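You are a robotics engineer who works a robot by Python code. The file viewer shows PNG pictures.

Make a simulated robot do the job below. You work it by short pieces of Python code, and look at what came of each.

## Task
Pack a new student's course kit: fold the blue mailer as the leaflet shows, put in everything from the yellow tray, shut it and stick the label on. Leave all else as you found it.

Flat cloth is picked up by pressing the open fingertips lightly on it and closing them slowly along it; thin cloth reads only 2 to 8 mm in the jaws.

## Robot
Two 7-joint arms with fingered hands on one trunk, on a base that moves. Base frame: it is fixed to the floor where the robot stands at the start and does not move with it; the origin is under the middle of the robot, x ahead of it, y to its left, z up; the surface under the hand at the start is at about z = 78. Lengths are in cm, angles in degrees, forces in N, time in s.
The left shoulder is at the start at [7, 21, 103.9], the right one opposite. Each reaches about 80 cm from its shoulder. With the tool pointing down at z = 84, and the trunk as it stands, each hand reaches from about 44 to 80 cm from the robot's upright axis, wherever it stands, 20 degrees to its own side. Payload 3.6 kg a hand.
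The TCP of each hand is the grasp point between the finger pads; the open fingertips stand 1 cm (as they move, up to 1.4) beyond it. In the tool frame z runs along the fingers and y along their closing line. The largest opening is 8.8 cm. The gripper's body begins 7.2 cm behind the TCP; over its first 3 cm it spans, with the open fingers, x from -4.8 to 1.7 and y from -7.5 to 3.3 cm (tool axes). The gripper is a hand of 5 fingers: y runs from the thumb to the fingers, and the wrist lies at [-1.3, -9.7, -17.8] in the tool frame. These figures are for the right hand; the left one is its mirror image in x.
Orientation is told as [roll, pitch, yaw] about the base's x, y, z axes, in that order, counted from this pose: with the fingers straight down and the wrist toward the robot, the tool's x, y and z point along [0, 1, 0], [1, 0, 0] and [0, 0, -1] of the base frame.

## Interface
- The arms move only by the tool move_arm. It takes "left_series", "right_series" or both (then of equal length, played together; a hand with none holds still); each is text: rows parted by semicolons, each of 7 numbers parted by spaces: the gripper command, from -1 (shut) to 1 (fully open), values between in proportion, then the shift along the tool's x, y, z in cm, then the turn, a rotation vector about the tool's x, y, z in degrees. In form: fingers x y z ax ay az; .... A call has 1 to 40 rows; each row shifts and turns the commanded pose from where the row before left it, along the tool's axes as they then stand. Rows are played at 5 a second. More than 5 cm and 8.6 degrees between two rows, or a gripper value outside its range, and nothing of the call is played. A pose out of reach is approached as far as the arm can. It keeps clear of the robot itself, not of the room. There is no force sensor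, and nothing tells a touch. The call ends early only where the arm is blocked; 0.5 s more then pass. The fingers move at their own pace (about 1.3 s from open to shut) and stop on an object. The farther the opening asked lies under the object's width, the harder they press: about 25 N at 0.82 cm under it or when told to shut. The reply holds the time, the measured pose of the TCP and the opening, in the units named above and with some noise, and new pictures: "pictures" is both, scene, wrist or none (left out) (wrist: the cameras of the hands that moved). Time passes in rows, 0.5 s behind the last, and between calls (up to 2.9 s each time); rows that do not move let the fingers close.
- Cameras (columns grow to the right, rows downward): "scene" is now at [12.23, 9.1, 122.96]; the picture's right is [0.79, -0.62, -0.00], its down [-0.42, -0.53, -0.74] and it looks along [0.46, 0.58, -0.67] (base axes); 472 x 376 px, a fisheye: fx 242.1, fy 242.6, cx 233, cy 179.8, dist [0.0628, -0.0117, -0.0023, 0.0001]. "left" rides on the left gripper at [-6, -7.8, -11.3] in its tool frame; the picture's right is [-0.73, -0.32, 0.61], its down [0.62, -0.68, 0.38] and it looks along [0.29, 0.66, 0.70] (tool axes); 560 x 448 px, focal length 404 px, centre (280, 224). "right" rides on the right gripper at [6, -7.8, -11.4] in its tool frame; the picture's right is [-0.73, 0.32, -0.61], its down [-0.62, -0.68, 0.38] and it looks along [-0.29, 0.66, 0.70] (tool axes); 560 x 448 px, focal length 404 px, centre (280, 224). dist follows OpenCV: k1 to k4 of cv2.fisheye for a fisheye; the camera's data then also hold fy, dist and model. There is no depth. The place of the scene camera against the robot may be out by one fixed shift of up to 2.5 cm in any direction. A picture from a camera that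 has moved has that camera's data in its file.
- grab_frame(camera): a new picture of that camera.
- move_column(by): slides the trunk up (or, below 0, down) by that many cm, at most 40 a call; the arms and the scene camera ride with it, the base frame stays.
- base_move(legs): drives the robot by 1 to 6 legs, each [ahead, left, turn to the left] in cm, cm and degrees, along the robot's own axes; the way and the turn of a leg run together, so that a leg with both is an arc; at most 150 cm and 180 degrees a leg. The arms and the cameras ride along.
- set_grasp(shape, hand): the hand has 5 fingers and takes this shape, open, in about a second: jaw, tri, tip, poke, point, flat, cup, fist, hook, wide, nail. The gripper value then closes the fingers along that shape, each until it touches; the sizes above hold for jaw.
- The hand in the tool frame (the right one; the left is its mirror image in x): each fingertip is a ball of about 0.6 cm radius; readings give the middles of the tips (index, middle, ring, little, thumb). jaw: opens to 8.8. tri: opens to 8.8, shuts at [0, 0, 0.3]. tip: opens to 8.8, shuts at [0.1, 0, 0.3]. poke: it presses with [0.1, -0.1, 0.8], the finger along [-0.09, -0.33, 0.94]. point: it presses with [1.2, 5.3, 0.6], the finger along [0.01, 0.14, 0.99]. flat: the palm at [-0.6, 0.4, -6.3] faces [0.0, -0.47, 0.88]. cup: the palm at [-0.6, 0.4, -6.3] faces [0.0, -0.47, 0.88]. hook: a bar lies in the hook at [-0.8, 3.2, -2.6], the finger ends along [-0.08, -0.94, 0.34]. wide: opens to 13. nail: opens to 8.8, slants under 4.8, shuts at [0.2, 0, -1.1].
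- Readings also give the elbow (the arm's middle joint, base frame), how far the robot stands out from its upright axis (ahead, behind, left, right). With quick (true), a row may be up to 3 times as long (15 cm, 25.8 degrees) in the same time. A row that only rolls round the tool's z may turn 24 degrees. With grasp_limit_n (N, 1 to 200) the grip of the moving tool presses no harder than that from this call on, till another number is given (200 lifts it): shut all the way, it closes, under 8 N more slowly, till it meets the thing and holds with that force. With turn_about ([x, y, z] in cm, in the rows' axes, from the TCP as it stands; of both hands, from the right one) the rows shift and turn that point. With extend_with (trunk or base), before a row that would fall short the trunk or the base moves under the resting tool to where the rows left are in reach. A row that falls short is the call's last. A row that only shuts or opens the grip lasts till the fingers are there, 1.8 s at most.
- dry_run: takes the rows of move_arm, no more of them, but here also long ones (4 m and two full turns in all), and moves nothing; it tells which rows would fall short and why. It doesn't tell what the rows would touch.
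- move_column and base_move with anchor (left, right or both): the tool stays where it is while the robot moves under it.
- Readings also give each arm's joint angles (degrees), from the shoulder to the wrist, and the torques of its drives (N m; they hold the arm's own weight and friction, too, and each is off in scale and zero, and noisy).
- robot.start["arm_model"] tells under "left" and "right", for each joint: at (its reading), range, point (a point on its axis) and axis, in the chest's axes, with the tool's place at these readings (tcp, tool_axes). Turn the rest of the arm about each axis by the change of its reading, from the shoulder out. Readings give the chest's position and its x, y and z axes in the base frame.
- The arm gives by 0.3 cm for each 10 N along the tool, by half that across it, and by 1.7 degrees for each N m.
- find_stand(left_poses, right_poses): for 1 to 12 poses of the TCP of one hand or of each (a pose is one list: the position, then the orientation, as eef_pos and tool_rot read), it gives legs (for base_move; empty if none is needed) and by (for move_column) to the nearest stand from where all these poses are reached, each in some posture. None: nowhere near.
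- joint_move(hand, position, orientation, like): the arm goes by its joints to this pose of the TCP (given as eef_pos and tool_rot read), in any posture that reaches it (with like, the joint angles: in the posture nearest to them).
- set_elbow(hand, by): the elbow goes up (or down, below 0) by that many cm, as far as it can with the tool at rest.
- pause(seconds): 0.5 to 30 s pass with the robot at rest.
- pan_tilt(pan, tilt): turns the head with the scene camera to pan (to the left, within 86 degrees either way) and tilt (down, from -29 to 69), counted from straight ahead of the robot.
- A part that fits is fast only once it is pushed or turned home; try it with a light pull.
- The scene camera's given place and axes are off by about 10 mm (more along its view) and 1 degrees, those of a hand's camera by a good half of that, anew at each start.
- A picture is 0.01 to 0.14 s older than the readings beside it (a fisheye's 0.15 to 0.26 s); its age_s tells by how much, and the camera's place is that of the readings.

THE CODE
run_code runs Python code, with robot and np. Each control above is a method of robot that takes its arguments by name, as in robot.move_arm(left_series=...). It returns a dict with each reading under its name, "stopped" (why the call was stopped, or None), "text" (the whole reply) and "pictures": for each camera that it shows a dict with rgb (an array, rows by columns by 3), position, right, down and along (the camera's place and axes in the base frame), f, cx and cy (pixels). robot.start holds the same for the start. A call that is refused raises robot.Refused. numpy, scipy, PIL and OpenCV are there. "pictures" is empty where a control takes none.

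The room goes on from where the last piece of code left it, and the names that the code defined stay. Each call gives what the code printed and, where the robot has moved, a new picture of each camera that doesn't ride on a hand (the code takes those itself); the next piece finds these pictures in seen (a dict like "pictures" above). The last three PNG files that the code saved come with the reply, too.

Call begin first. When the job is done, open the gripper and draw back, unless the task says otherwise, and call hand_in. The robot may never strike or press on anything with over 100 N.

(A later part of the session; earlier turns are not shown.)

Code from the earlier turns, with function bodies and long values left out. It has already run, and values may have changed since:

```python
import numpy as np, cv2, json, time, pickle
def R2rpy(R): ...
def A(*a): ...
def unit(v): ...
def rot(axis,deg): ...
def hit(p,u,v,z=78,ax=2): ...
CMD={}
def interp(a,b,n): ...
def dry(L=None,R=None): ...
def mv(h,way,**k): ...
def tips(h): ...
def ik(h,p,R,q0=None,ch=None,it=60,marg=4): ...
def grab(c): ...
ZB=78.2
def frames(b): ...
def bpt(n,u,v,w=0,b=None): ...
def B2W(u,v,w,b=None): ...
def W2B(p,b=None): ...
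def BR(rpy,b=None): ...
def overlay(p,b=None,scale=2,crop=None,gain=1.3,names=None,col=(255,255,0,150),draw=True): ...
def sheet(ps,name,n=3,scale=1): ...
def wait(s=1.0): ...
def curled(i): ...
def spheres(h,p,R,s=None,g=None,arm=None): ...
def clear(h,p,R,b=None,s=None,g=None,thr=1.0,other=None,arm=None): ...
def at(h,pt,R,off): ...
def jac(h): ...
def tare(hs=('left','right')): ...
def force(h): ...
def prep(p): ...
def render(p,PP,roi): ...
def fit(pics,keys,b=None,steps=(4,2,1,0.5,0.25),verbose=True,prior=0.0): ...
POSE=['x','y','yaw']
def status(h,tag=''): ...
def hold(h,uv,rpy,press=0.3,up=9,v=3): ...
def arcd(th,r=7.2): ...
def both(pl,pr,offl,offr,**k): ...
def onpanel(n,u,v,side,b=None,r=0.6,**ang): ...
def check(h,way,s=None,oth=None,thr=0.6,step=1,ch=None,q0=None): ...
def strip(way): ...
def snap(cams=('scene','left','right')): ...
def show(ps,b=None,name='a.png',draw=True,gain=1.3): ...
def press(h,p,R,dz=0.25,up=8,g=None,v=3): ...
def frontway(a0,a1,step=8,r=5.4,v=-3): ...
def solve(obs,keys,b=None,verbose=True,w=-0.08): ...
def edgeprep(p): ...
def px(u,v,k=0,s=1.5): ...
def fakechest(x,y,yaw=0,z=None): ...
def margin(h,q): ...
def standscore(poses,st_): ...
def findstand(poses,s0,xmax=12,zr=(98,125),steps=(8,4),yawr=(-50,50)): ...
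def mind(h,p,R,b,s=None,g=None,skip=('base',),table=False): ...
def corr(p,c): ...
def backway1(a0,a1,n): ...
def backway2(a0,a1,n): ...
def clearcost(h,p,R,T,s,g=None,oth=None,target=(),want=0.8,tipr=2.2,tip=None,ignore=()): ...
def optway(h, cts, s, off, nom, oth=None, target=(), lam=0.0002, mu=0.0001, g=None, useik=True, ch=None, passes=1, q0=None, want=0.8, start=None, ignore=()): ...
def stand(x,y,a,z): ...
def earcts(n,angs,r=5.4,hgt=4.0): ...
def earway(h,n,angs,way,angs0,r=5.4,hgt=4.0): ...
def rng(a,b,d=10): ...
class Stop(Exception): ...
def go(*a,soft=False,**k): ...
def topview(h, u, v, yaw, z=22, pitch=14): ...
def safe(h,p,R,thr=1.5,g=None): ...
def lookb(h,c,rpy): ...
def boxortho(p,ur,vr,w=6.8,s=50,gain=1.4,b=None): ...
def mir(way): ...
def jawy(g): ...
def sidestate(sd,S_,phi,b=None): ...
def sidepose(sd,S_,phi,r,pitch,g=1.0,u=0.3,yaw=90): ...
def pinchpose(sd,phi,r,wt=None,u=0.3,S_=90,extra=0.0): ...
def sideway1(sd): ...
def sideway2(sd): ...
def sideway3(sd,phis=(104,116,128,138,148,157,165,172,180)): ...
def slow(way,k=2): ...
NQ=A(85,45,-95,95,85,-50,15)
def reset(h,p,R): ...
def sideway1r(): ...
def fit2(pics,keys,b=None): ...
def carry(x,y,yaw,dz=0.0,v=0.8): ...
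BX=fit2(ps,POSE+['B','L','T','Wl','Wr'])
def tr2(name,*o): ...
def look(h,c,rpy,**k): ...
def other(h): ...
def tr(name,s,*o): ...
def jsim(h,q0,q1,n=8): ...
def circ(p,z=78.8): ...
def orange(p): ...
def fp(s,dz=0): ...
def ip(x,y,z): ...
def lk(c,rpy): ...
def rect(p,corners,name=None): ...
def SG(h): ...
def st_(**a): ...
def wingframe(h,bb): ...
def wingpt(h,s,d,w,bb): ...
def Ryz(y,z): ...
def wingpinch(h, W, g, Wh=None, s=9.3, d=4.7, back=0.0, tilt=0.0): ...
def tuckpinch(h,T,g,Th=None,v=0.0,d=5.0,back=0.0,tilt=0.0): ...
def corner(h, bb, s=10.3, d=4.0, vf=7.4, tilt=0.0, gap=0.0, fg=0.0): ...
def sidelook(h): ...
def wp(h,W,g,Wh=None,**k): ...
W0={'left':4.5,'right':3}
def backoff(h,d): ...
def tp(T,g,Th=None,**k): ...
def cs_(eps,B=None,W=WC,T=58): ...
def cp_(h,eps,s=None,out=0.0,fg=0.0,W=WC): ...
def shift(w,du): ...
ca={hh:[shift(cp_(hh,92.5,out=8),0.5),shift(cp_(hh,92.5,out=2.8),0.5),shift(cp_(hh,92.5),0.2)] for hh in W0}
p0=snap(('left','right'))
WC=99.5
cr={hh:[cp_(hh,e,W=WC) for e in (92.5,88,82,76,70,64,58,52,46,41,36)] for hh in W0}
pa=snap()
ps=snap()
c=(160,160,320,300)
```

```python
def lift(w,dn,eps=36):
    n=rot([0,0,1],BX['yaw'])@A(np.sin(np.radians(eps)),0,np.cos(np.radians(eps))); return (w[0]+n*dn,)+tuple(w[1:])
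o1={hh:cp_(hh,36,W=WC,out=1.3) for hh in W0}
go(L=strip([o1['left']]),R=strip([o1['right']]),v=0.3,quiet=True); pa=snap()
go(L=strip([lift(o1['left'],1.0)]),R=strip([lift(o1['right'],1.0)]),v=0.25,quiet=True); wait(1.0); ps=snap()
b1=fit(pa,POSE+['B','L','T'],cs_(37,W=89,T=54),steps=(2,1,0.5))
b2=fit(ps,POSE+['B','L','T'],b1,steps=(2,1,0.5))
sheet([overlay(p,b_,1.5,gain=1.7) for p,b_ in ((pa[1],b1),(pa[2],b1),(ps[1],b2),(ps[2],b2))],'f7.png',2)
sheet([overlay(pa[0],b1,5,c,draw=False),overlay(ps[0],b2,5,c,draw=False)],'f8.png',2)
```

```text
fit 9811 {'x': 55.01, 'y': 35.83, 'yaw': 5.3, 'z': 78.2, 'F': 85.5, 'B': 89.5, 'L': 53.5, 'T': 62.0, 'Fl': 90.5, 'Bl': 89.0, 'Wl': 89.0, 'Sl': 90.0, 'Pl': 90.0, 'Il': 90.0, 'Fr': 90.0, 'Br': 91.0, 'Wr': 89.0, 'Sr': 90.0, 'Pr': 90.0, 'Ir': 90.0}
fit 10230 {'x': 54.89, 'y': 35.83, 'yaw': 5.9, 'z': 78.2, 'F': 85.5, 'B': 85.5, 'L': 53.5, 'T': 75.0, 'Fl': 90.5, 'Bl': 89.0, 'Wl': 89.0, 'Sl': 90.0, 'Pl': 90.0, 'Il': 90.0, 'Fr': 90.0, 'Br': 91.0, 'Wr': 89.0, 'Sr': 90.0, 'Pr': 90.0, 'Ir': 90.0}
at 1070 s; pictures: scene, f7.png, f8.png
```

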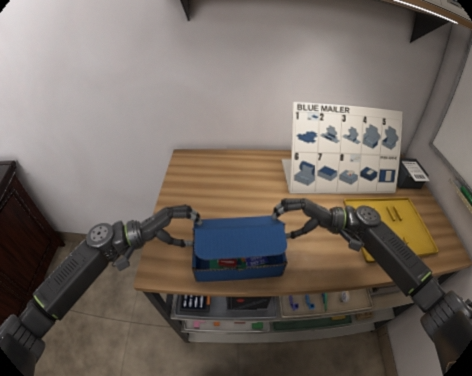

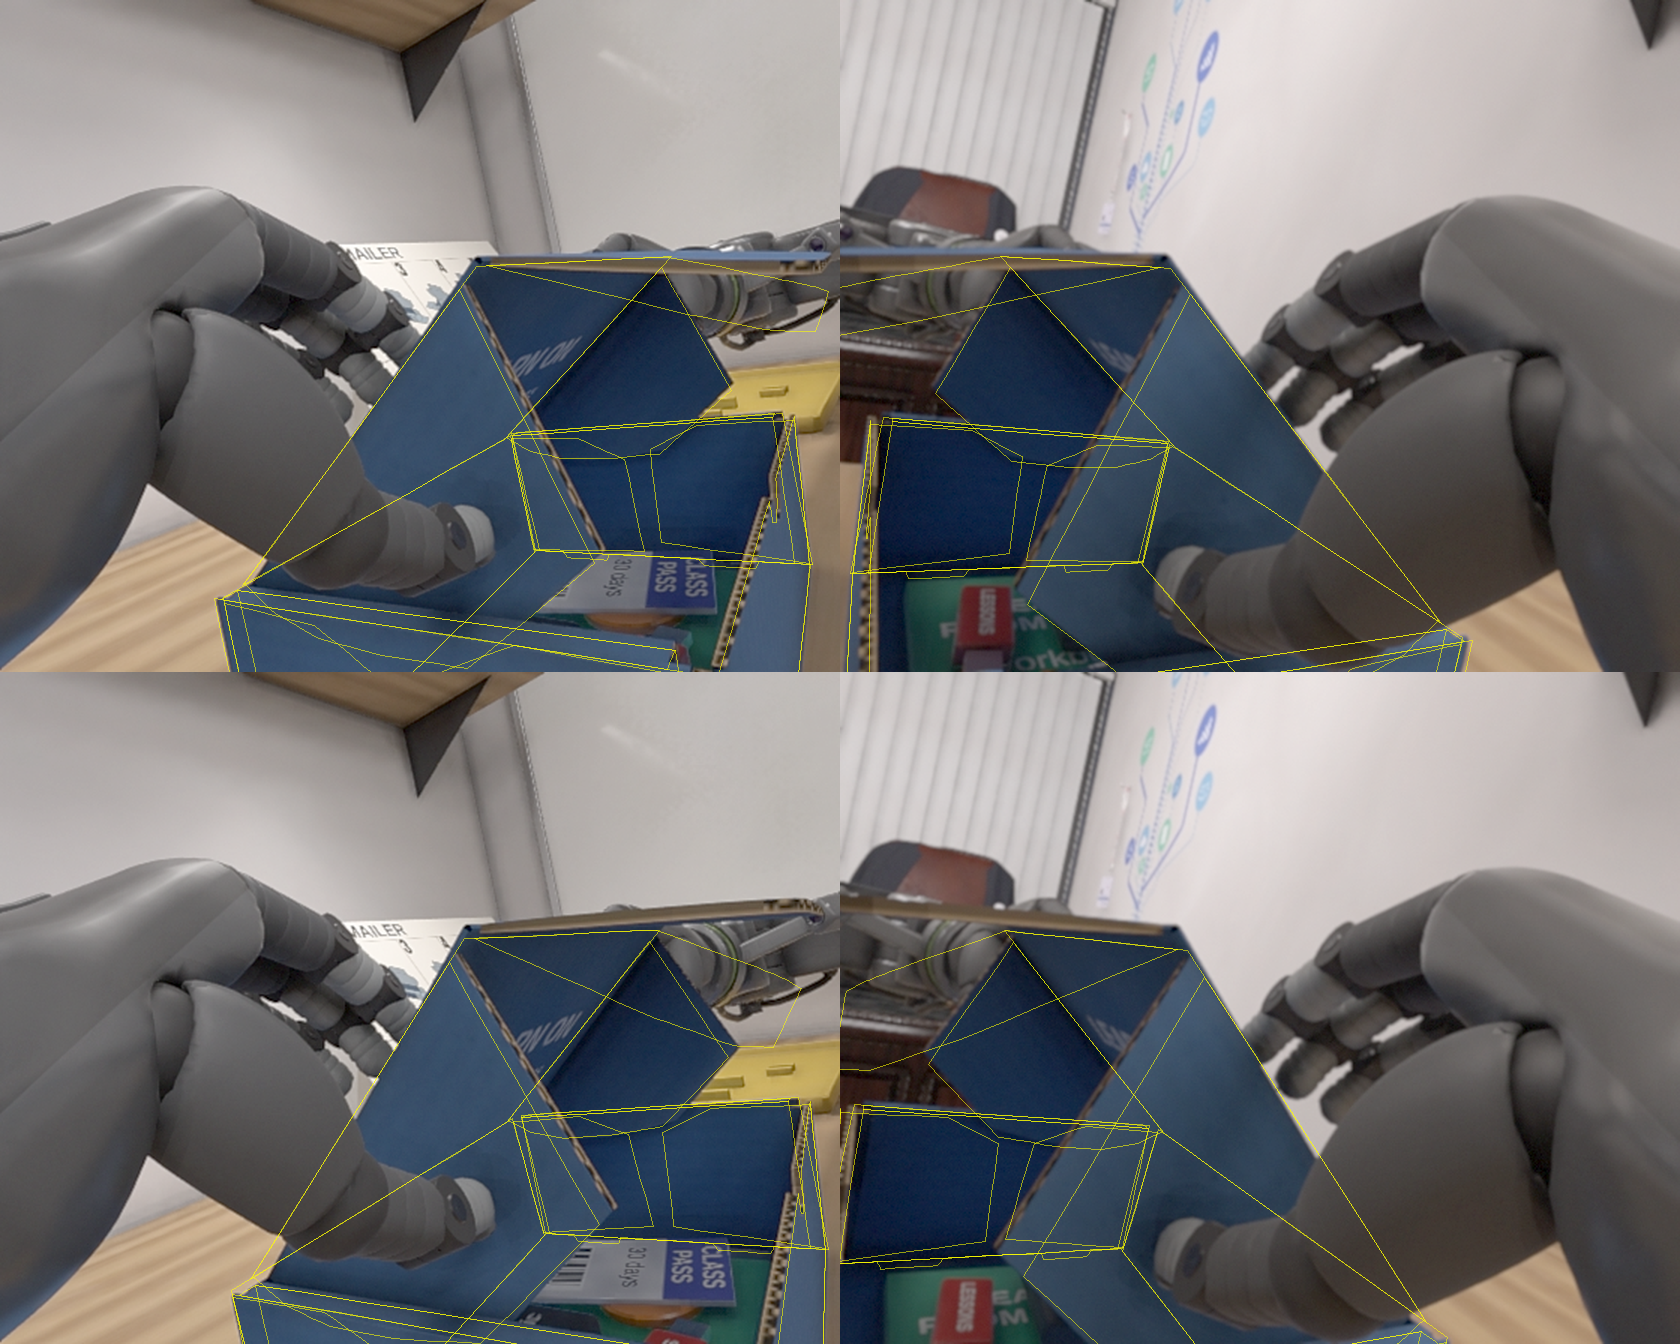

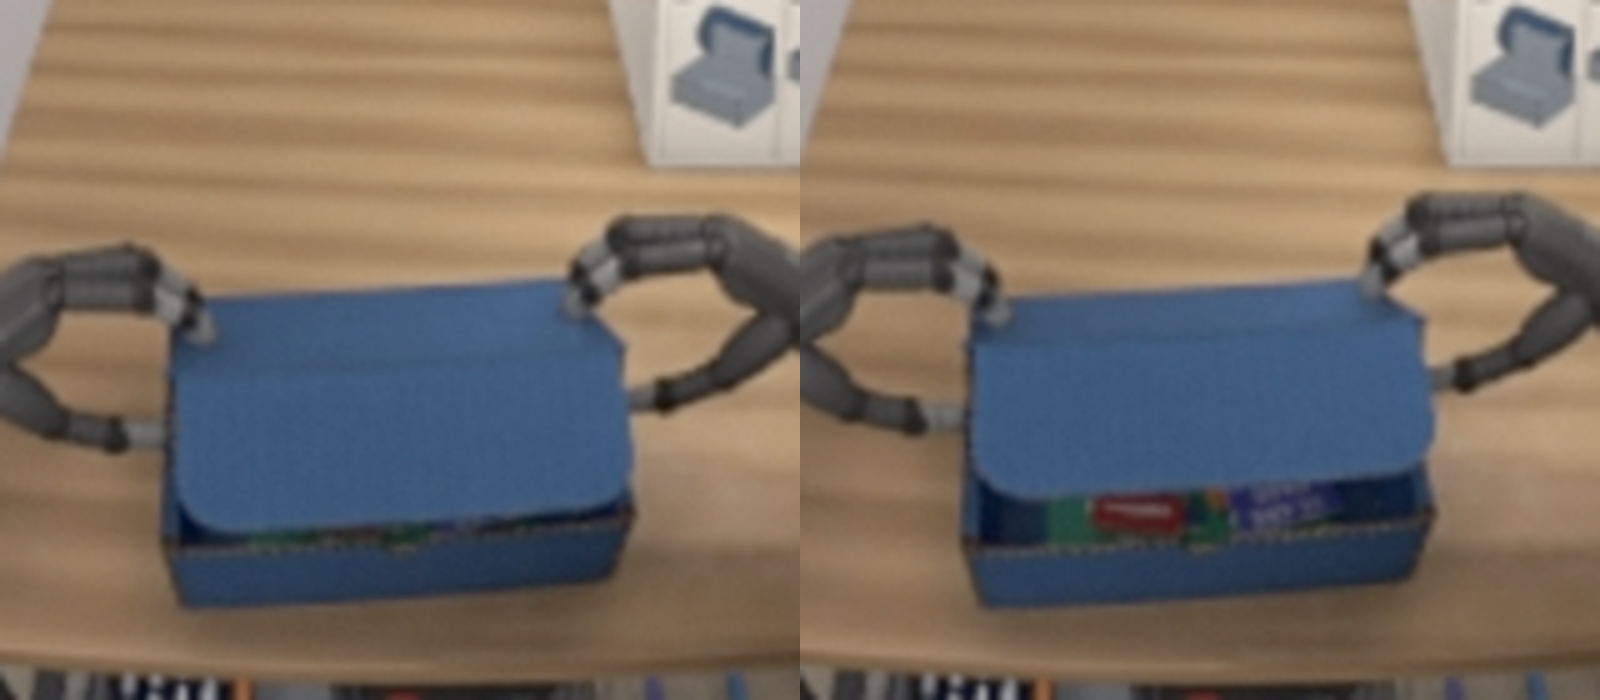

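```python
o2={hh:cp_(hh,34.5,W=WC,out=1.0) for hh in W0}
go(L=strip([o2['left']]),R=strip([o2['right']]),v=0.25,quiet=True); wait(0.5); ps=snap()
b1=fit(ps,POSE+['L'],dict(cs_(35.5,W=89,T=54),x=55.0,y=35.85,yaw=5.6),steps=(1,0.5,0.25)); 
BX.update(b1); print(180-BX['B']-BX['L'])
def lidpt(s,n,v,bb): return bpt('L',14.42+s,v,-n,bb)
def clamp(h,eps,ts,tn=-4.2,ds=5.0,v=-0.8,T=55,B=89.3,fn=0.76,tilt=0.0,lead=0):
    bb=st_(B=B,L=180-B-eps,T=T); th=lidpt(ts,tn,v,bb); fi=lidpt(ts-ds,fn,v,bb); ev=frames(bb)['L'][0][:,1]
    y=unit(fi-th); half=np.linalg.norm(fi-th)/2; g=float(np.clip((half-0.6)/2.2-1,-1,1)); z=np.cross(ev,y)
    if z[2]>0: z=-z
    R=Ryz(y,z*np.cos(np.radians(tilt))-SG(h)*ev*np.sin(np.radians(tilt)))
    return (th-R@A(0,-jawy(g),0.2),R,g,bb)
def ts_(T,tn=-4.2): # thumb centre s for touching the tuck's outer face
    t=np.radians(T); return 14.03+(0.76-tn*np.cos(t))/np.sin(t)
print([round(ts_(T),2) for T in (52,55,70,90,101)])
cw=[clamp('right',35,ts_(52)+0.4,ds=5.6,fn=0.76+2.5,tn=-4.2+2.5,T=54),clamp('right',35,ts_(52)+0.3,ds=5.6,T=54)]+[clamp('right',35,ts_(T),ds=5.6,T=T) for T in (65,80,101)]+[clamp('right',e,ts_(101),ds=5.6,T=101) for e in (28,22)]
print('g',cw[1][2],R2rpy(cw[1][1]))
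check('right',cw,'jaw',other('right'),thr=0.8)
for rpy in [(0,0,-87),(-10,0,-87),(10,0,-87),(8,-15,-87),(8,-25,-87)]:
    R=BR(rpy); p=at('left',B2W(7.97,-3.2,4.8),R,A(0.5,4.9,0.2))
    q,ep,er,pts=ik('left',p,R); print(rpy,q.round(),round(ep,1),clear('left',p,R,None,'jaw',1.0,1.0,spheres('right',*cw[4][:2],'jaw',cw[4][2]),pts))
```

```text
fit 10357 {'x': 54.94, 'y': 35.85, 'yaw': 5.8, 'z': 78.2, 'F': 85.5, 'B': 89.5, 'L': 54.0, 'T': 54.0, 'Fl': 90.5, 'Bl': 89.0, 'Wl': 89.0, 'Sl': 90.0, 'Pl': 90.0, 'Il': 90.0, 'Fr': 90.0, 'Br': 91.0, 'Wr': 89.0, 'Sr': 90.0, 'Pr': 90.0, 'Ir': 90.0}
36.5
[np.float64(18.28), np.float64(17.9), np.float64(16.37), np.float64(14.79), np.float64(13.99)]
g 0.42744286946341203 [ 0.   -6.53  5.75]
0 [49.7 34.5 95.4] ik 5.72 45.5 [ 118   23 -143  133  160   62  -19] {}
1 [48.4 34.4 93.3] ik 13.19 53.5 [ 124   12 -143  135  160   71   -5] {'L': 'middle -0.1', 'T': 'thumb 0.5'}
2 [49.8 34.5 92.3] ik 5.9 43.8 [ 112   21 -143  131  160   66  -20] {'L': 'middle -0.1', 'T': 'thumb 0.0'}
3 [50.8 34.6 91.6] ik 1.82 35.3 [ 107   34 -143  129  160   48  -33] {'L': 'middle -0.1', 'T': 'thumb 0.0'}
4 [52.1 34.8 90.7] ik 6.34 42.6 [ 112   21 -143  125  160   61  -19] {'L': 'middle -0.1', 'T': 'thumb -0.0'}
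5 [51.5 34.7 89.4] ik 8.89 40.8 [ 113   18 -143  127  160   63  -19] {'L': 'middle -0.1', 'T': 'thumb -0.0'}
6 [51.2 34.7 88.3] ik 0.0 0.0 [   3   -4  -34  124  153   77 -157] {'L': 'middle -0.1', 'T': 'thumb -0.0'}
(0, 0, -87) [ 67.  19. -77.  61.  97. -58. -52.] 0.0 {'B': 'index -0.3', 'L': 'thumb -0.2'}
(-10, 0, -87) [ 69.  13. -78.  45. 107. -67. -59.] 0.0 {'B': 'thumb -0.0', 'L': 'index 0.2'}
(10, 0, -87) [ 64.  24. -76.  73.  85. -51. -46.] 0.0 {'B': 'index -0.7', 'L': 'thumb -0.6', 'Wl': 'cam 0.2', 'other': 'palm-middle 3.8'}
(8, -15, -87) [ 53.  24. -61.  69.  95. -49. -64.] 0.0 {'B': 'thumb -1.0', 'L': 'thumb -0.9', 'Wl': 'cam 0.5'}
(8, -25, -87) [ 45.  21. -50.  65. 101. -51. -77.] 0.0 {'base': 'thumb 0.5', 'B': 'thumb -1.0', 'L': 'thumb -1.3', 'Wl': 'palm 0.6', 'table': 'thumb 0.3'}
at 1073 s; pictures: scene
```

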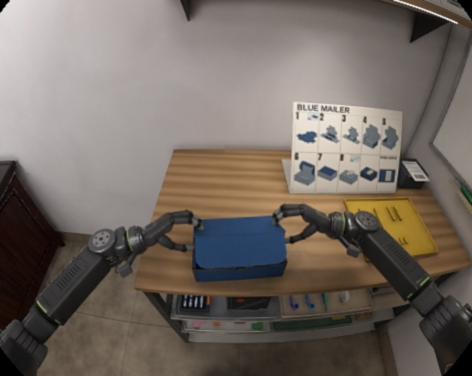

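```python
check('right',cw,'jaw',other('right'),thr=0.8,q0=NQ)
p0_,R0_=CMD['right']
tw=[(p0_+BR((0,0,0))@A(0,0,0)+rot([0,0,1],BX['yaw'])@A(0.3,-4,1.2),R0_,0.43),(B2W(-3,-17,17),BR((15,-10,55))),(B2W(-6,-9,21),BR((5,-8,20))),(cw[0][0]+A(-0.5,0,2),cw[0][1]),cw[0][:3]]
cur=CMD['right']
for w in tw:
    print([clear('right',*x[:2],None,'jaw',0.43,1.0,other('right')) for x in interp(cur,w,3)]); cur=w
r=dry(R=tw+strip(cw[1:]))
```

```text
0 [49.7 34.5 95.4] ik 0.0 0.0 [ 114   19 -121  127   50  -72  116] {}
1 [48.4 34.4 93.3] ik 0.0 0.0 [ 112   18 -123  128   46  -73  120] {'L': 'middle -0.1', 'T': 'thumb 0.5'}
2 [49.8 34.5 92.3] ik 0.0 0.0 [ 108   19 -122  125   44  -73  117] {'L': 'middle -0.1', 'T': 'thumb 0.0'}
3 [50.8 34.6 91.6] ik 0.0 0.0 [ 105   19 -121  123   43  -73  115] {'L': 'middle -0.1', 'T': 'thumb 0.0'}
4 [52.1 34.8 90.7] ik 0.0 0.0 [ 102   20 -119  120   41  -73  112] {'L': 'middle -0.1', 'T': 'thumb -0.0'}
5 [51.5 34.7 89.4] ik 0.0 0.0 [ 102   17 -125  123   31  -77  122] {'L': 'middle -0.1', 'T': 'thumb -0.0'}
6 [51.2 34.7 88.3] ik 0.0 0.0 [ 109    5 -139  124   27  -77  141] {'L': 'middle -0.1', 'T': 'thumb -0.0'}
[{}, {}, {}]
[{}, {}, {}]
[{}, {}, {}]
[{}, {}, {}]
[{}, {}, {}]
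every row is in reach
right fingertips at the last pose, as now bent (base frame): [[37.6, 52.3, 88.8], [38.3, 51.1, 88.8], [38.8, 49.8, 89.0], [39.2, 48.5, 90.0], [33.3, 49.6, 86.9]]
at 1073 s; pictures: scene
```

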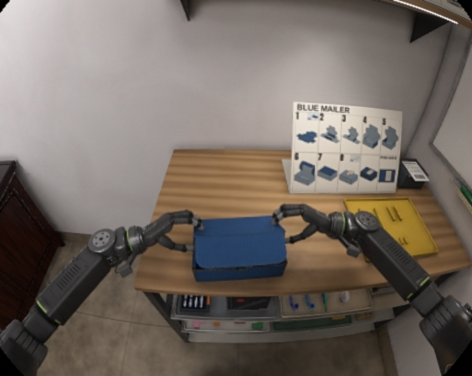

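```python
def cl(eps,T,extra=0.0,up=0.0): return clamp('right',eps,ts_(T)+extra,ds=5.6,fn=0.8+up,tn=-4.2+up,T=max(T,54),tilt=16)
cw=[cl(36,52,0.5,2.5),cl(36,52,0.4)]+[cl(35,T) for T in (65,80,101)]+[cl(e,101) for e in (28,22)]
check('right',cw,'jaw',other('right'),thr=0.8,q0=NQ)
tw[-2:]=[(cw[0][0]+A(-0.5,0,2),cw[0][1]),cw[0][:3]]
r=dry(R=tw+strip(cw[1:]))
if 'every row' in r['text']:
    mv('right',tw[:1],v=0.7,quiet=True); mv('right',tw[1:],v=2); wait(0.5)
    ps=snap(); show(ps,None,'f9.png',gain=1.6)
```

```text
0 [49.8 34.5 95.7] ik 0.0 0.0 [  94   36 -104  130   39  -70  108] {}
1 [48.4 34.3 93.6] ik 0.0 0.0 [  91   36 -106  132   34  -71  110] {'L': 'ring -0.3', 'T': 'index 0.5'}
2 [49.8 34.5 92.3] ik 0.0 0.0 [  86   37 -103  129   30  -70  107] {'L': 'ring -0.3', 'T': 'thumb 0.0'}
3 [50.8 34.6 91.6] ik 0.0 0.0 [  83   37 -101  126   30  -70  104] {'L': 'ring -0.3', 'T': 'thumb 0.0'}
4 [52.1 34.7 90.7] ik 0.0 0.0 [ 79  36 -99 123  29 -68 101] {'L': 'ring -0.3', 'T': 'thumb -0.0'}
5 [51.6 34.7 89.4] ik 0.0 0.0 [ 67  37 -93 126  14 -72  99] {'L': 'ring -0.3', 'T': 'thumb -0.0'}
6 [51.2 34.6 88.3] ik 0.0 0.0 [ 50  37 -81 127   0 -73  90] {'L': 'ring -0.3', 'T': 'thumb -0.0'}
every row is in reach
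right fingertips at the last pose, as now bent (base frame): [[37.6, 52.3, 88.9], [38.3, 51.1, 88.5], [39.0, 49.9, 88.4], [39.7, 48.5, 89.1], [33.3, 49.6, 86.9]]
right p [49.97 34.45 95.42] rpy [16.2 -5.6  5.8] w 6.37  err [ 0.15 -0.02 -0.28] 0.3deg q [ 79  39 -88 131  37 -77  97] elb [ 38.  -2. 111.]
at 1080 s; pictures: scene, f9.png
```

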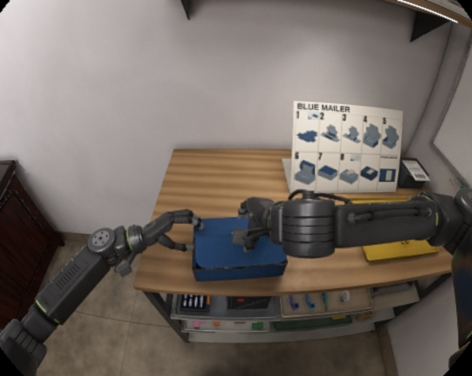

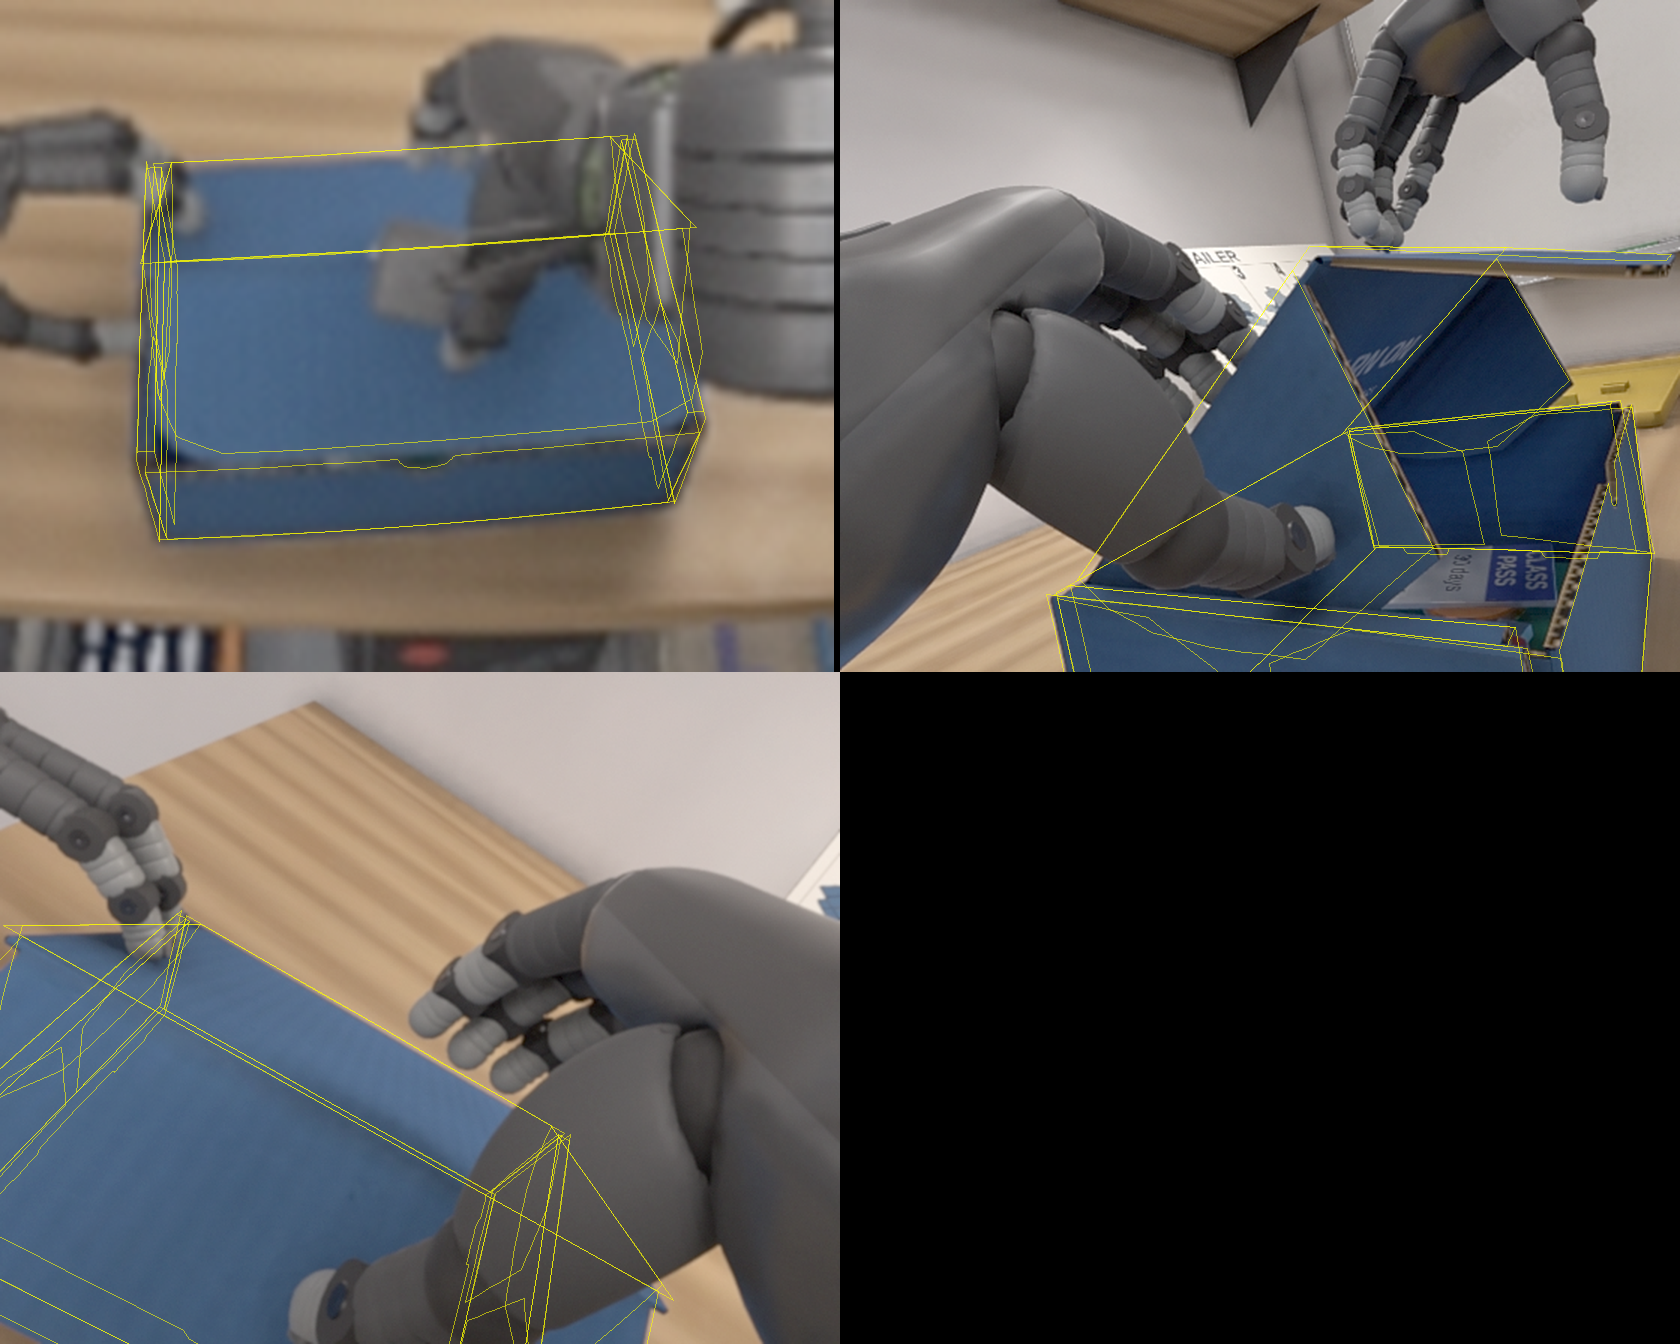

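```python
w1=cl(35,56)
mv('right',[cl(35,55,0.2,1.0)[:3],w1[:3]],v=0.4); la=grab('left'); print(W2B(tips('right')))
# backstop pose
Rs=BR((-10,0,-87)); 
def bs(du=0,dz=0): return (at('left',B2W(7.99+du,-3.4,4.8+dz),Rs,A(0.5,4.9,0.2)),Rs,1.0)
sp=bs(); tt=np.array([[-0.5,4.9,0.2],[0.9,5,0.3],[0,-5,0.1]])@Rs.T+sp[0]; print(W2B(tt))
p0_,R0_=CMD['left']
lw=[(p0_+rot([0,0,1],BX['yaw'])@A(0.4,3.5,1.0),R0_,0.3),(B2W(3,17,16),BR((-20,-15,-65)),1.0),(B2W(10,11,14),BR((-15,-5,-85))),bs(1.8,5),bs(1.5),bs(0.15)]
cur=CMD['left']
for w in lw:
    print([clear('left',*x[:2],None,'jaw',1.0,1.0,other('left')) for x in interp(cur,w,3)]); cur=w
r=dry(L=lw)
show([la],None,'f10.png',gain=1.6,draw=False)
```

```text
right p [49.2  34.27 92.68] rpy [16.1 -7.   5.7] w 6.09  err [ 0.18 -0.12 -0.18] 0.3deg q [ 81  39 -97 132  30 -74 104] elb [ 38.  -2. 112.]
[[-2.14 -0.46 14.78]
 [-2.12 -1.81 14.33]
 [-2.02 -3.17 14.28]
 [-2.1  -4.73 14.98]
 [-9.61 -0.98 13.89]]
[[ 7.99 -3.4   4.8 ]
 [ 9.35 -3.43  4.46]
 [ 7.98  6.51  4.81]]
[{}, {}, {}]
[{}, {}, {}]
[{}, {}, {}]
[{}, {}, {}]
[{}, {}, {}]
[{}, {'B': 'thumb 0.6', 'L': 'index 0.8'}, {'B': 'thumb 0.2', 'L': 'index 0.4'}]
every row is in reach
left fingertips at the last pose, as now bent (base frame): [[46.2, 55.7, 82.7], [47.4, 56.4, 82.5], [48.7, 57.1, 82.6], [50.1, 57.6, 83.4], [44.0, 60.8, 82.9]]
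at 1083 s; pictures: scene, f10.png
```

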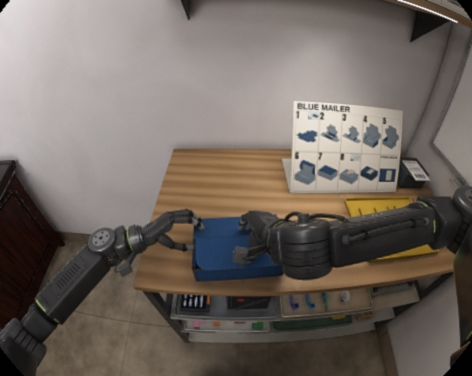

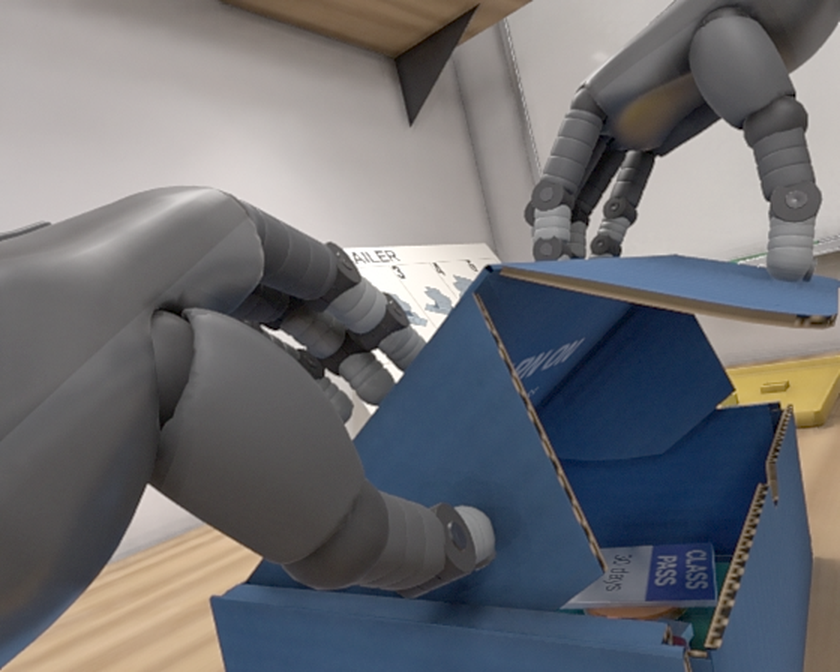

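```python
def bs(du=0,dz=0): return (at('left',B2W(7.99+du,-5.0,4.8+dz),Rs,A(0.5,4.9,0.2)),Rs,1.0)
lw[3:]=[bs(1.8,5),bs(1.5),bs(0.1)]
r=dry(L=lw)
if 'every row' in r['text']:
    mv('left',lw[:1],v=0.7,quiet=True); mv('left',lw[1:5],v=2,quiet=True); mv('left',lw[5:],v=0.3); print(W2B(tips('left')))
    ps=snap(); show(ps,st_(L=56.5,T=58),'f11.png',gain=1.6)
```

```text
every row is in reach
left fingertips at the last pose, as now bent (base frame): [[46.9, 54.3, 82.7], [48.1, 55.0, 82.5], [49.4, 55.6, 82.6], [50.8, 56.2, 83.4], [44.6, 59.3, 82.8]]
left p [63.43 36.64 82.87] rpy [ -9.6   0.4 -81. ] w 8.58  err [ 0.17  0.03 -0.24] 0.6deg q [ 72  10 -85  43 114 -64 -58] elb [ 40.  59. 107.]
[[ 8.18 -5.08  4.57]
 [ 9.7  -4.99  4.06]
 [11.08 -4.98  4.27]
 [12.59 -4.6   5.63]
 [ 8.21  4.89  4.6 ]]
at 1091 s; pictures: scene, f11.png
```

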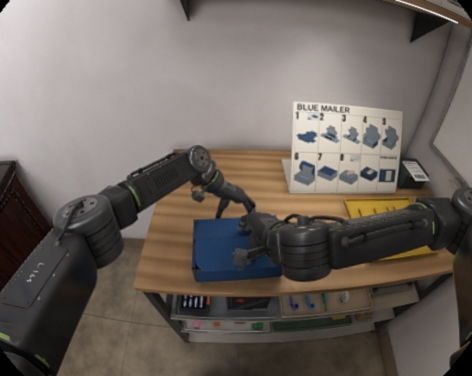

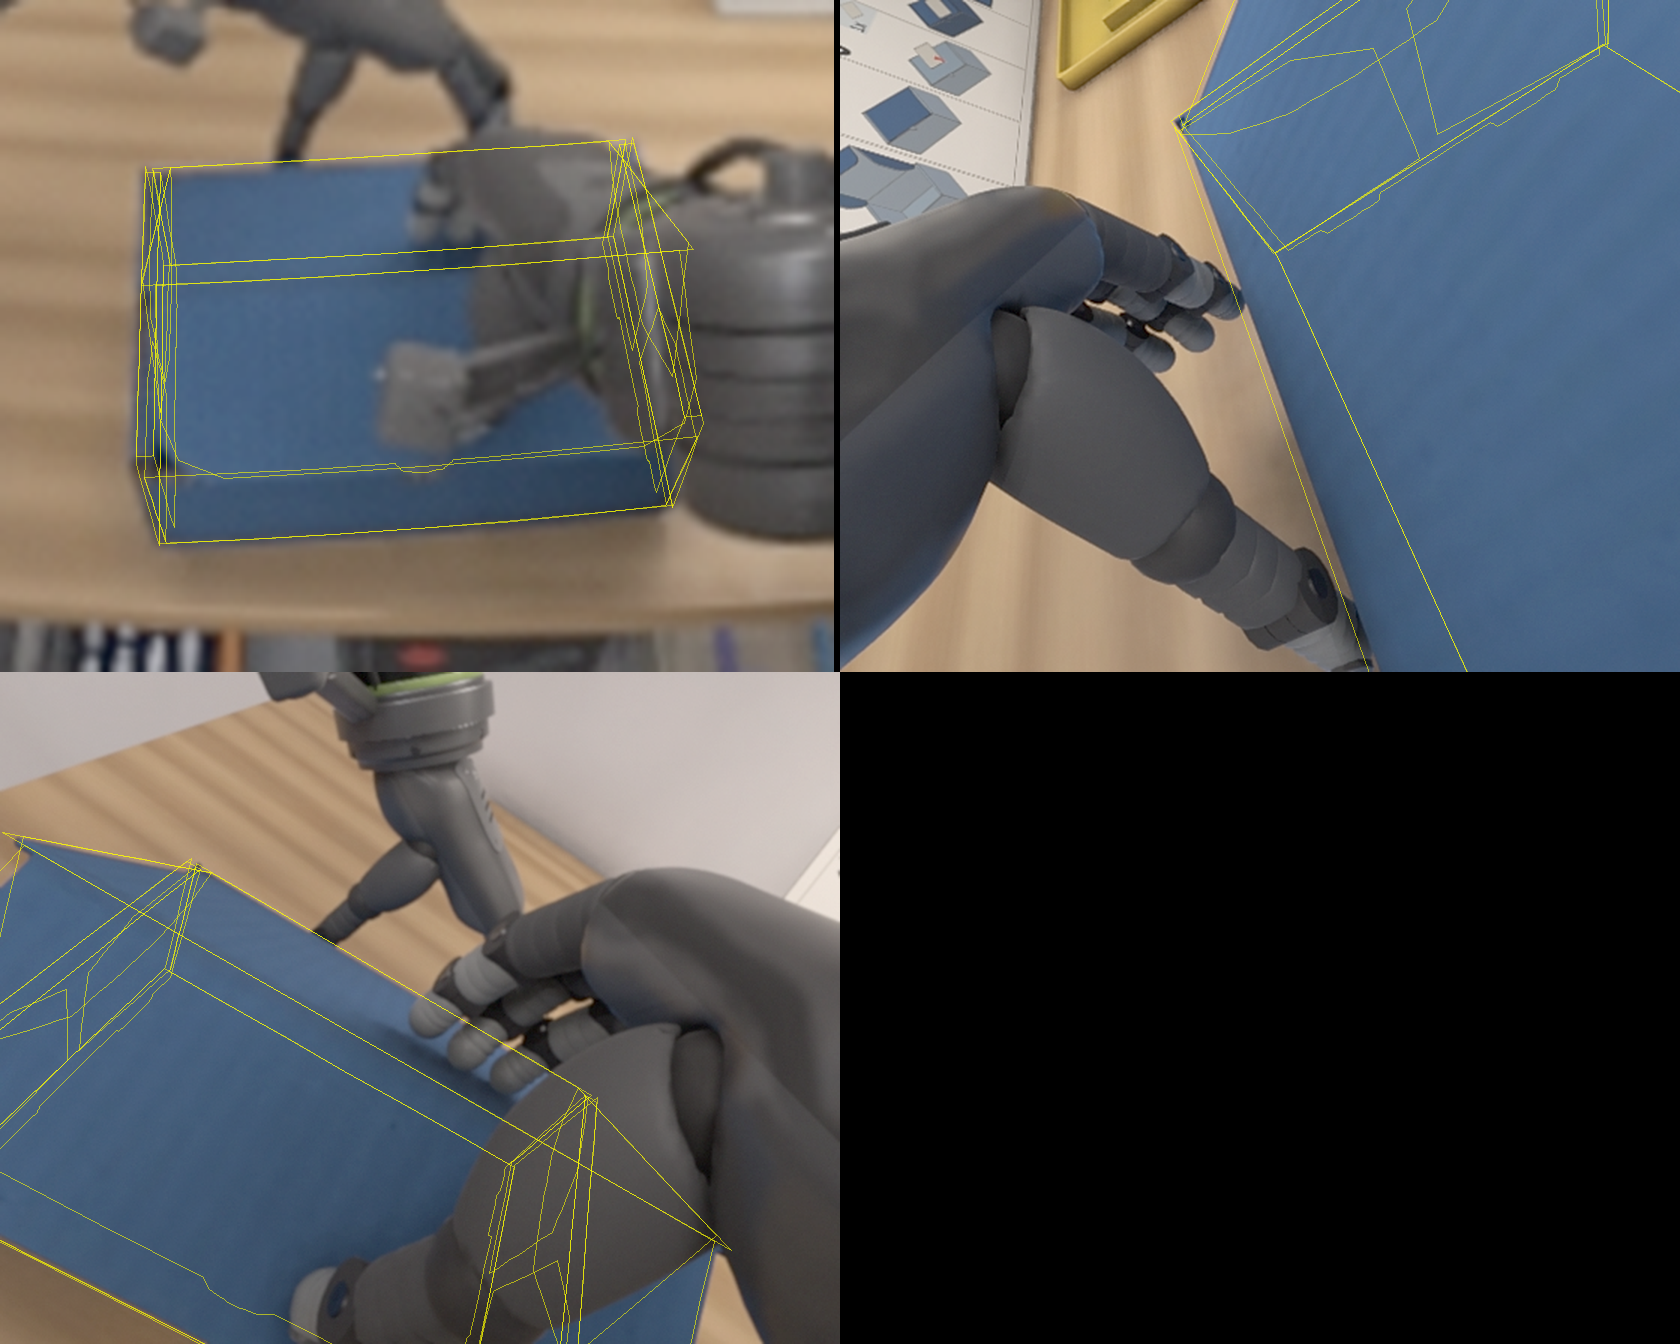

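```python
mv('left',bs(-0.2),v=0.2,quiet=True); tare()
def cl(eps,T,extra=0.0,up=0.0): return clamp('right',eps,ts_(T)+extra,ds=5.6,fn=1.05+up,tn=-4.2+up,T=max(T,54),tilt=16)
print(cl(35,65)[2])
mv('right',strip([cl(34.5,65),cl(34.5,80)]),v=0.35,quiet=True); status('right'); status('left'); pa=snap(('scene','right'))
mv('right',strip([cl(34,102)]),v=0.3,quiet=True); status('right'); status('left'); print(W2B(tips('right')))
ps=snap()
sheet([overlay(pa[0],None,5.25,(160,165,320,293),draw=False),overlay(ps[0],st_(L=56.5,T=100),5.25,(160,165,320,293)),overlay(ps[1],st_(L=56.5,T=100),1.5),overlay(ps[2],st_(L=56.5,T=100),1.5)],'f12.png',2)
```

```text
0.4718407431389666
 right p [51.   34.3  91.42] err [ 0.14 -0.28 -0.16] F [-2.5  2.6 -0.2] idx [0.56 3.8  0.26] th [ 0.04 -4.14  0.27]
 left p [63.16 36.48 82.93] err [ 0.19 -0.1  -0.18] F [ 1.9 -0.2 -0.8] idx [-0.5   5.08  0.21] th [ 0.14 -5.07  0.11]
 right p [52.22 34.5  90.62] err [ 0.07 -0.21  0.05] F [-3.2  0.6  1.8] idx [0.56 3.8  0.26] th [ 0.   -3.88  0.26]
 left p [63.17 36.43 82.92] err [ 0.21 -0.15 -0.19] F [ 3.8 -1.5 -1.7] idx [-0.53  4.35  0.34] th [ 0.02 -5.09  0.  ]
[[ 0.93 -0.49 12.94]
 [ 1.13 -1.94 12.5 ]
 [ 1.12 -3.32 12.32]
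 [ 0.95 -4.78 13.21]
 [-6.63 -0.98 11.55]]
at 1096 s; pictures: scene, f12.png
```

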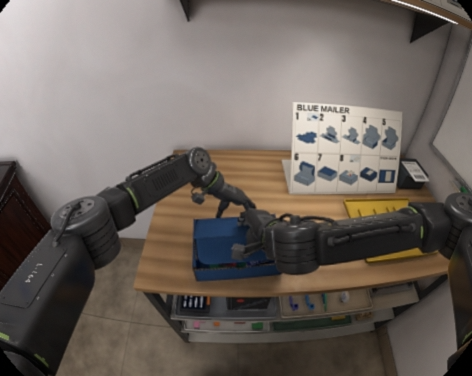

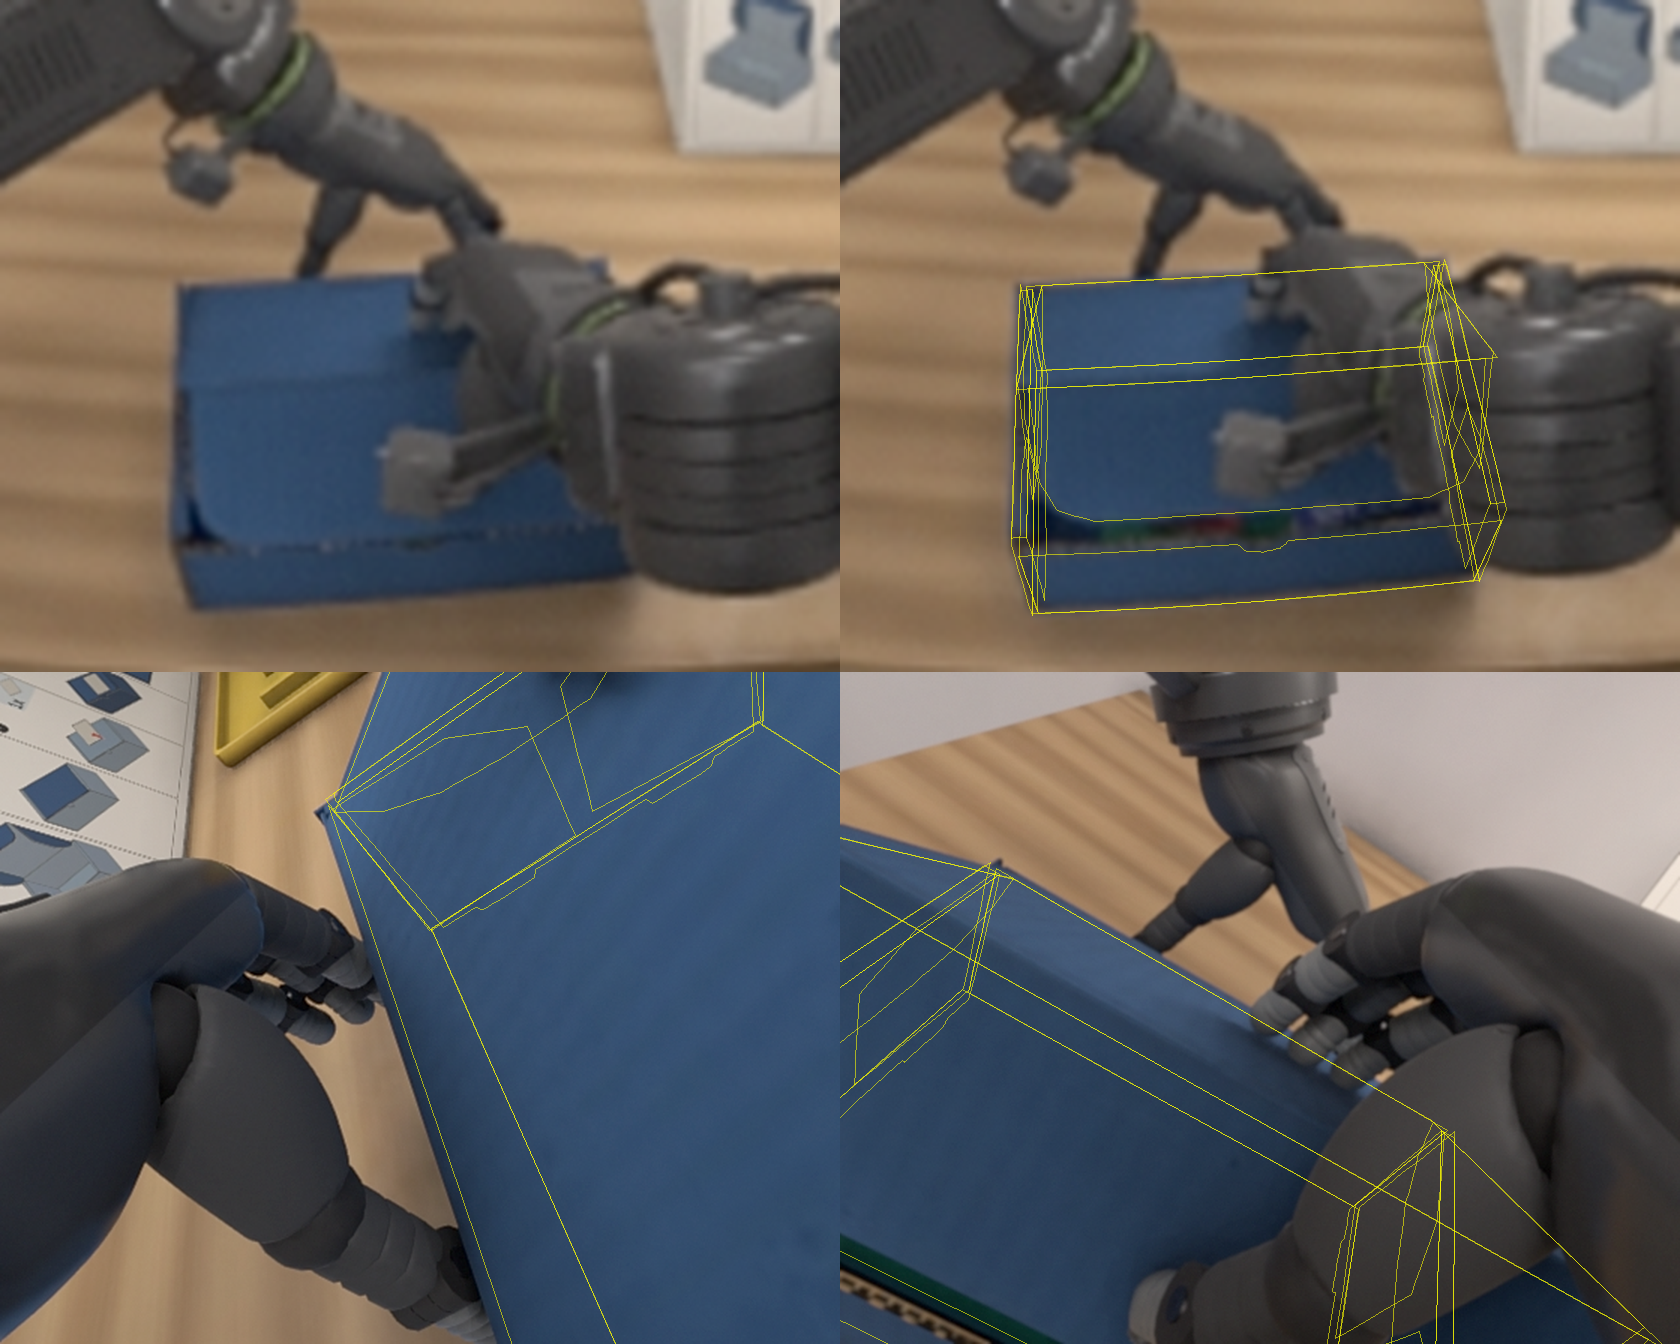

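```python
bq=st_(L=56.5,T=100)
i1=overlay(ps[2],bq,4,(0,290,210,448),gain=1.8); i2=overlay(ps[0],bq,7,(180,200,300,290),draw=False,gain=1.6)
sheet([i1,i2],'f13.png',2)
print(W2B(ps[2]['position']),W2B(ps[0]['position']))
for n,u in (('T',35.15),('F',-14.38)): print(n,W2B(bpt(n,u,0,0,bq)))
```

```text
[-11.42   1.33  23.02] [-33.31   3.69  57.11]
T [-7.14 -0.    8.99]
F [-7.72 -0.    7.21]
at 1096 s; pictures: f13.png
```

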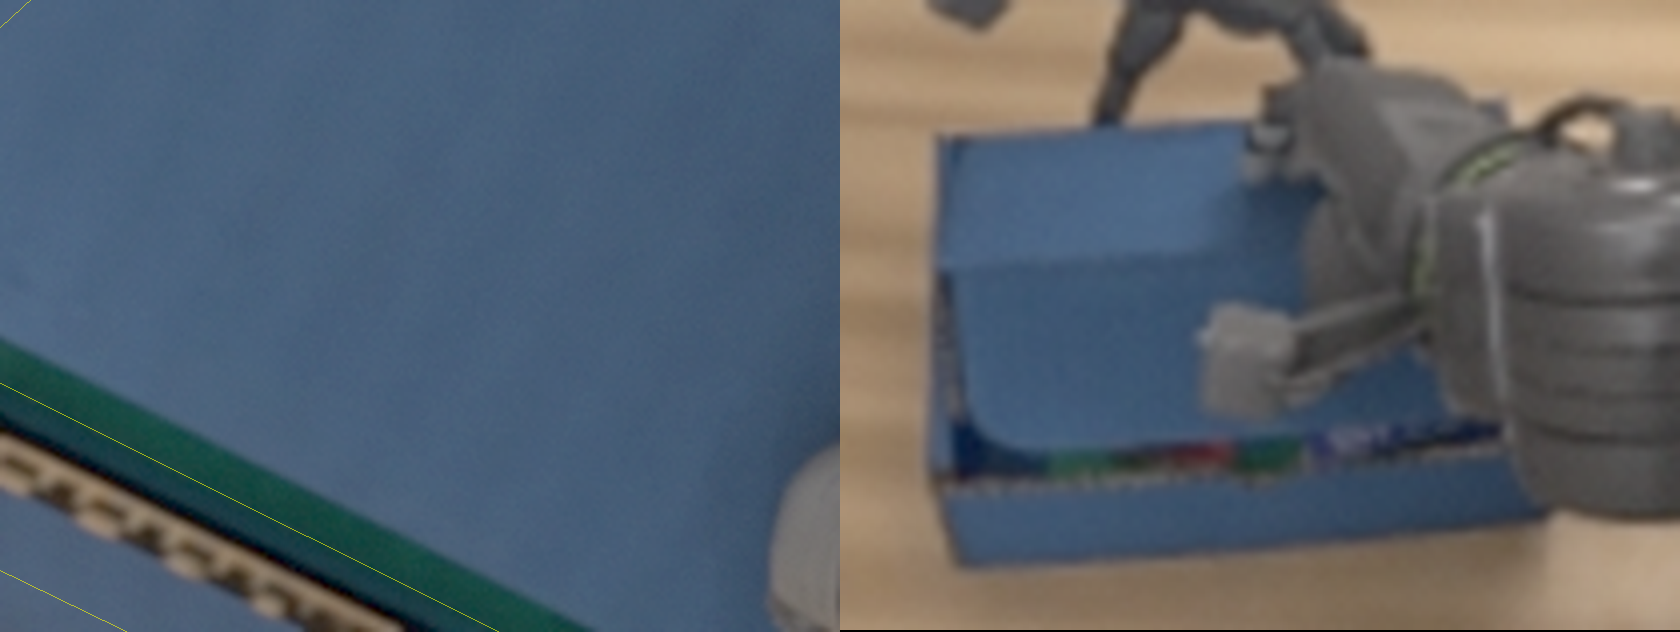

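```python
R_=ps[2]; S_=ps[0]
for w in (7.21,): print('wall',[W2B(hit(R_,u/4,290+v/4,ZB+w)) for u,v in [(0,428),(405,630)]], [W2B(hit(S_,180+(u-840)/7,200+v/7,ZB+w)) for u,v in [(1000,482),(1450,455)]])
for w in (8.6,9.0,9.4): print('tip',w,[W2B(hit(R_,u/4,290+v/4,ZB+w)) for u,v in [(0,338),(590,632)]], [W2B(hit(S_,180+(u-840)/7,200+v/7,ZB+w)) for u,v in [(1040,452),(1450,425)]])
print('hinge',[W2B(hit(ps[1],(u)/1.5,(v-672)/1.5,ZB+7.4)) for u,v in [(330,850),(400,1040),(490,1290)]],'side end',W2B(hit(ps[1],316/1.5,(812-672)/1.5,ZB+7.45)))
print('front bottom',[W2B(hit(S_,180+(u-840)/7,200+v/7,ZB-0.2)) for u,v in [(960,566),(1500,530)]])
```

```text
wall [array([-6.88,  5.04,  7.21]), array([-6.89,  1.4 ,  7.21])] [array([-7.28,  8.51,  7.21]), array([-7.43, -6.12,  7.21])]
tip 8.6 [array([-6.75,  5.16,  8.6 ]), array([-6.74,  0.13,  8.6 ])] [array([-6.99,  7.1 ,  8.6 ]), array([-7.07, -6.02,  8.6 ])]
tip 9.0 [array([-6.88,  5.05,  9.  ]), array([-6.87,  0.17,  9.  ])] [array([-7.21,  7.07,  9.  ]), array([-7.28, -5.94,  9.  ])]
tip 9.4 [array([-7.01,  4.94,  9.4 ]), array([-7. ,  0.2,  9.4])] [array([-7.43,  7.04,  9.4 ]), array([-7.5 , -5.86,  9.4 ])]
hinge [array([ 7.59, -7.98,  7.4 ]), array([ 7.35, -0.14,  7.4 ]), array([7.22, 5.2 , 7.4 ])] side end [  7.65 -10.27   7.45]
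front bottom [array([-6.77, 10.68, -0.2 ]), array([-6.88, -8.9 , -0.2 ])]
at 1096 s; pictures: none, as the robot has not moved
```

```python
mv('right',strip([cl(33.5,102,-0.4),cl(29.5,102,-0.4)]),v=0.25,w=2,quiet=True); status('right'); print(W2B(tips('right'))[[2,4]])
ps=snap(('scene','right'))
i1=overlay(ps[1],bq,2.5,(0,200,336,448),gain=1.8,draw=False); i2=overlay(ps[0],bq,7,(180,200,300,290),draw=False,gain=1.6)
sheet([i1,i2],'f14.png',2)
```

```text
right p [52.26 34.42 89.57] err [ 0.13 -0.29  0.01] F [-0.6 -0.3  1.2] idx [0.56 3.8  0.26] th [ 0.01 -3.81  0.22]
[[ 1.15 -3.39 11.58]
 [-6.46 -1.08 10.26]]
at 1099 s; pictures: scene, f14.png
```

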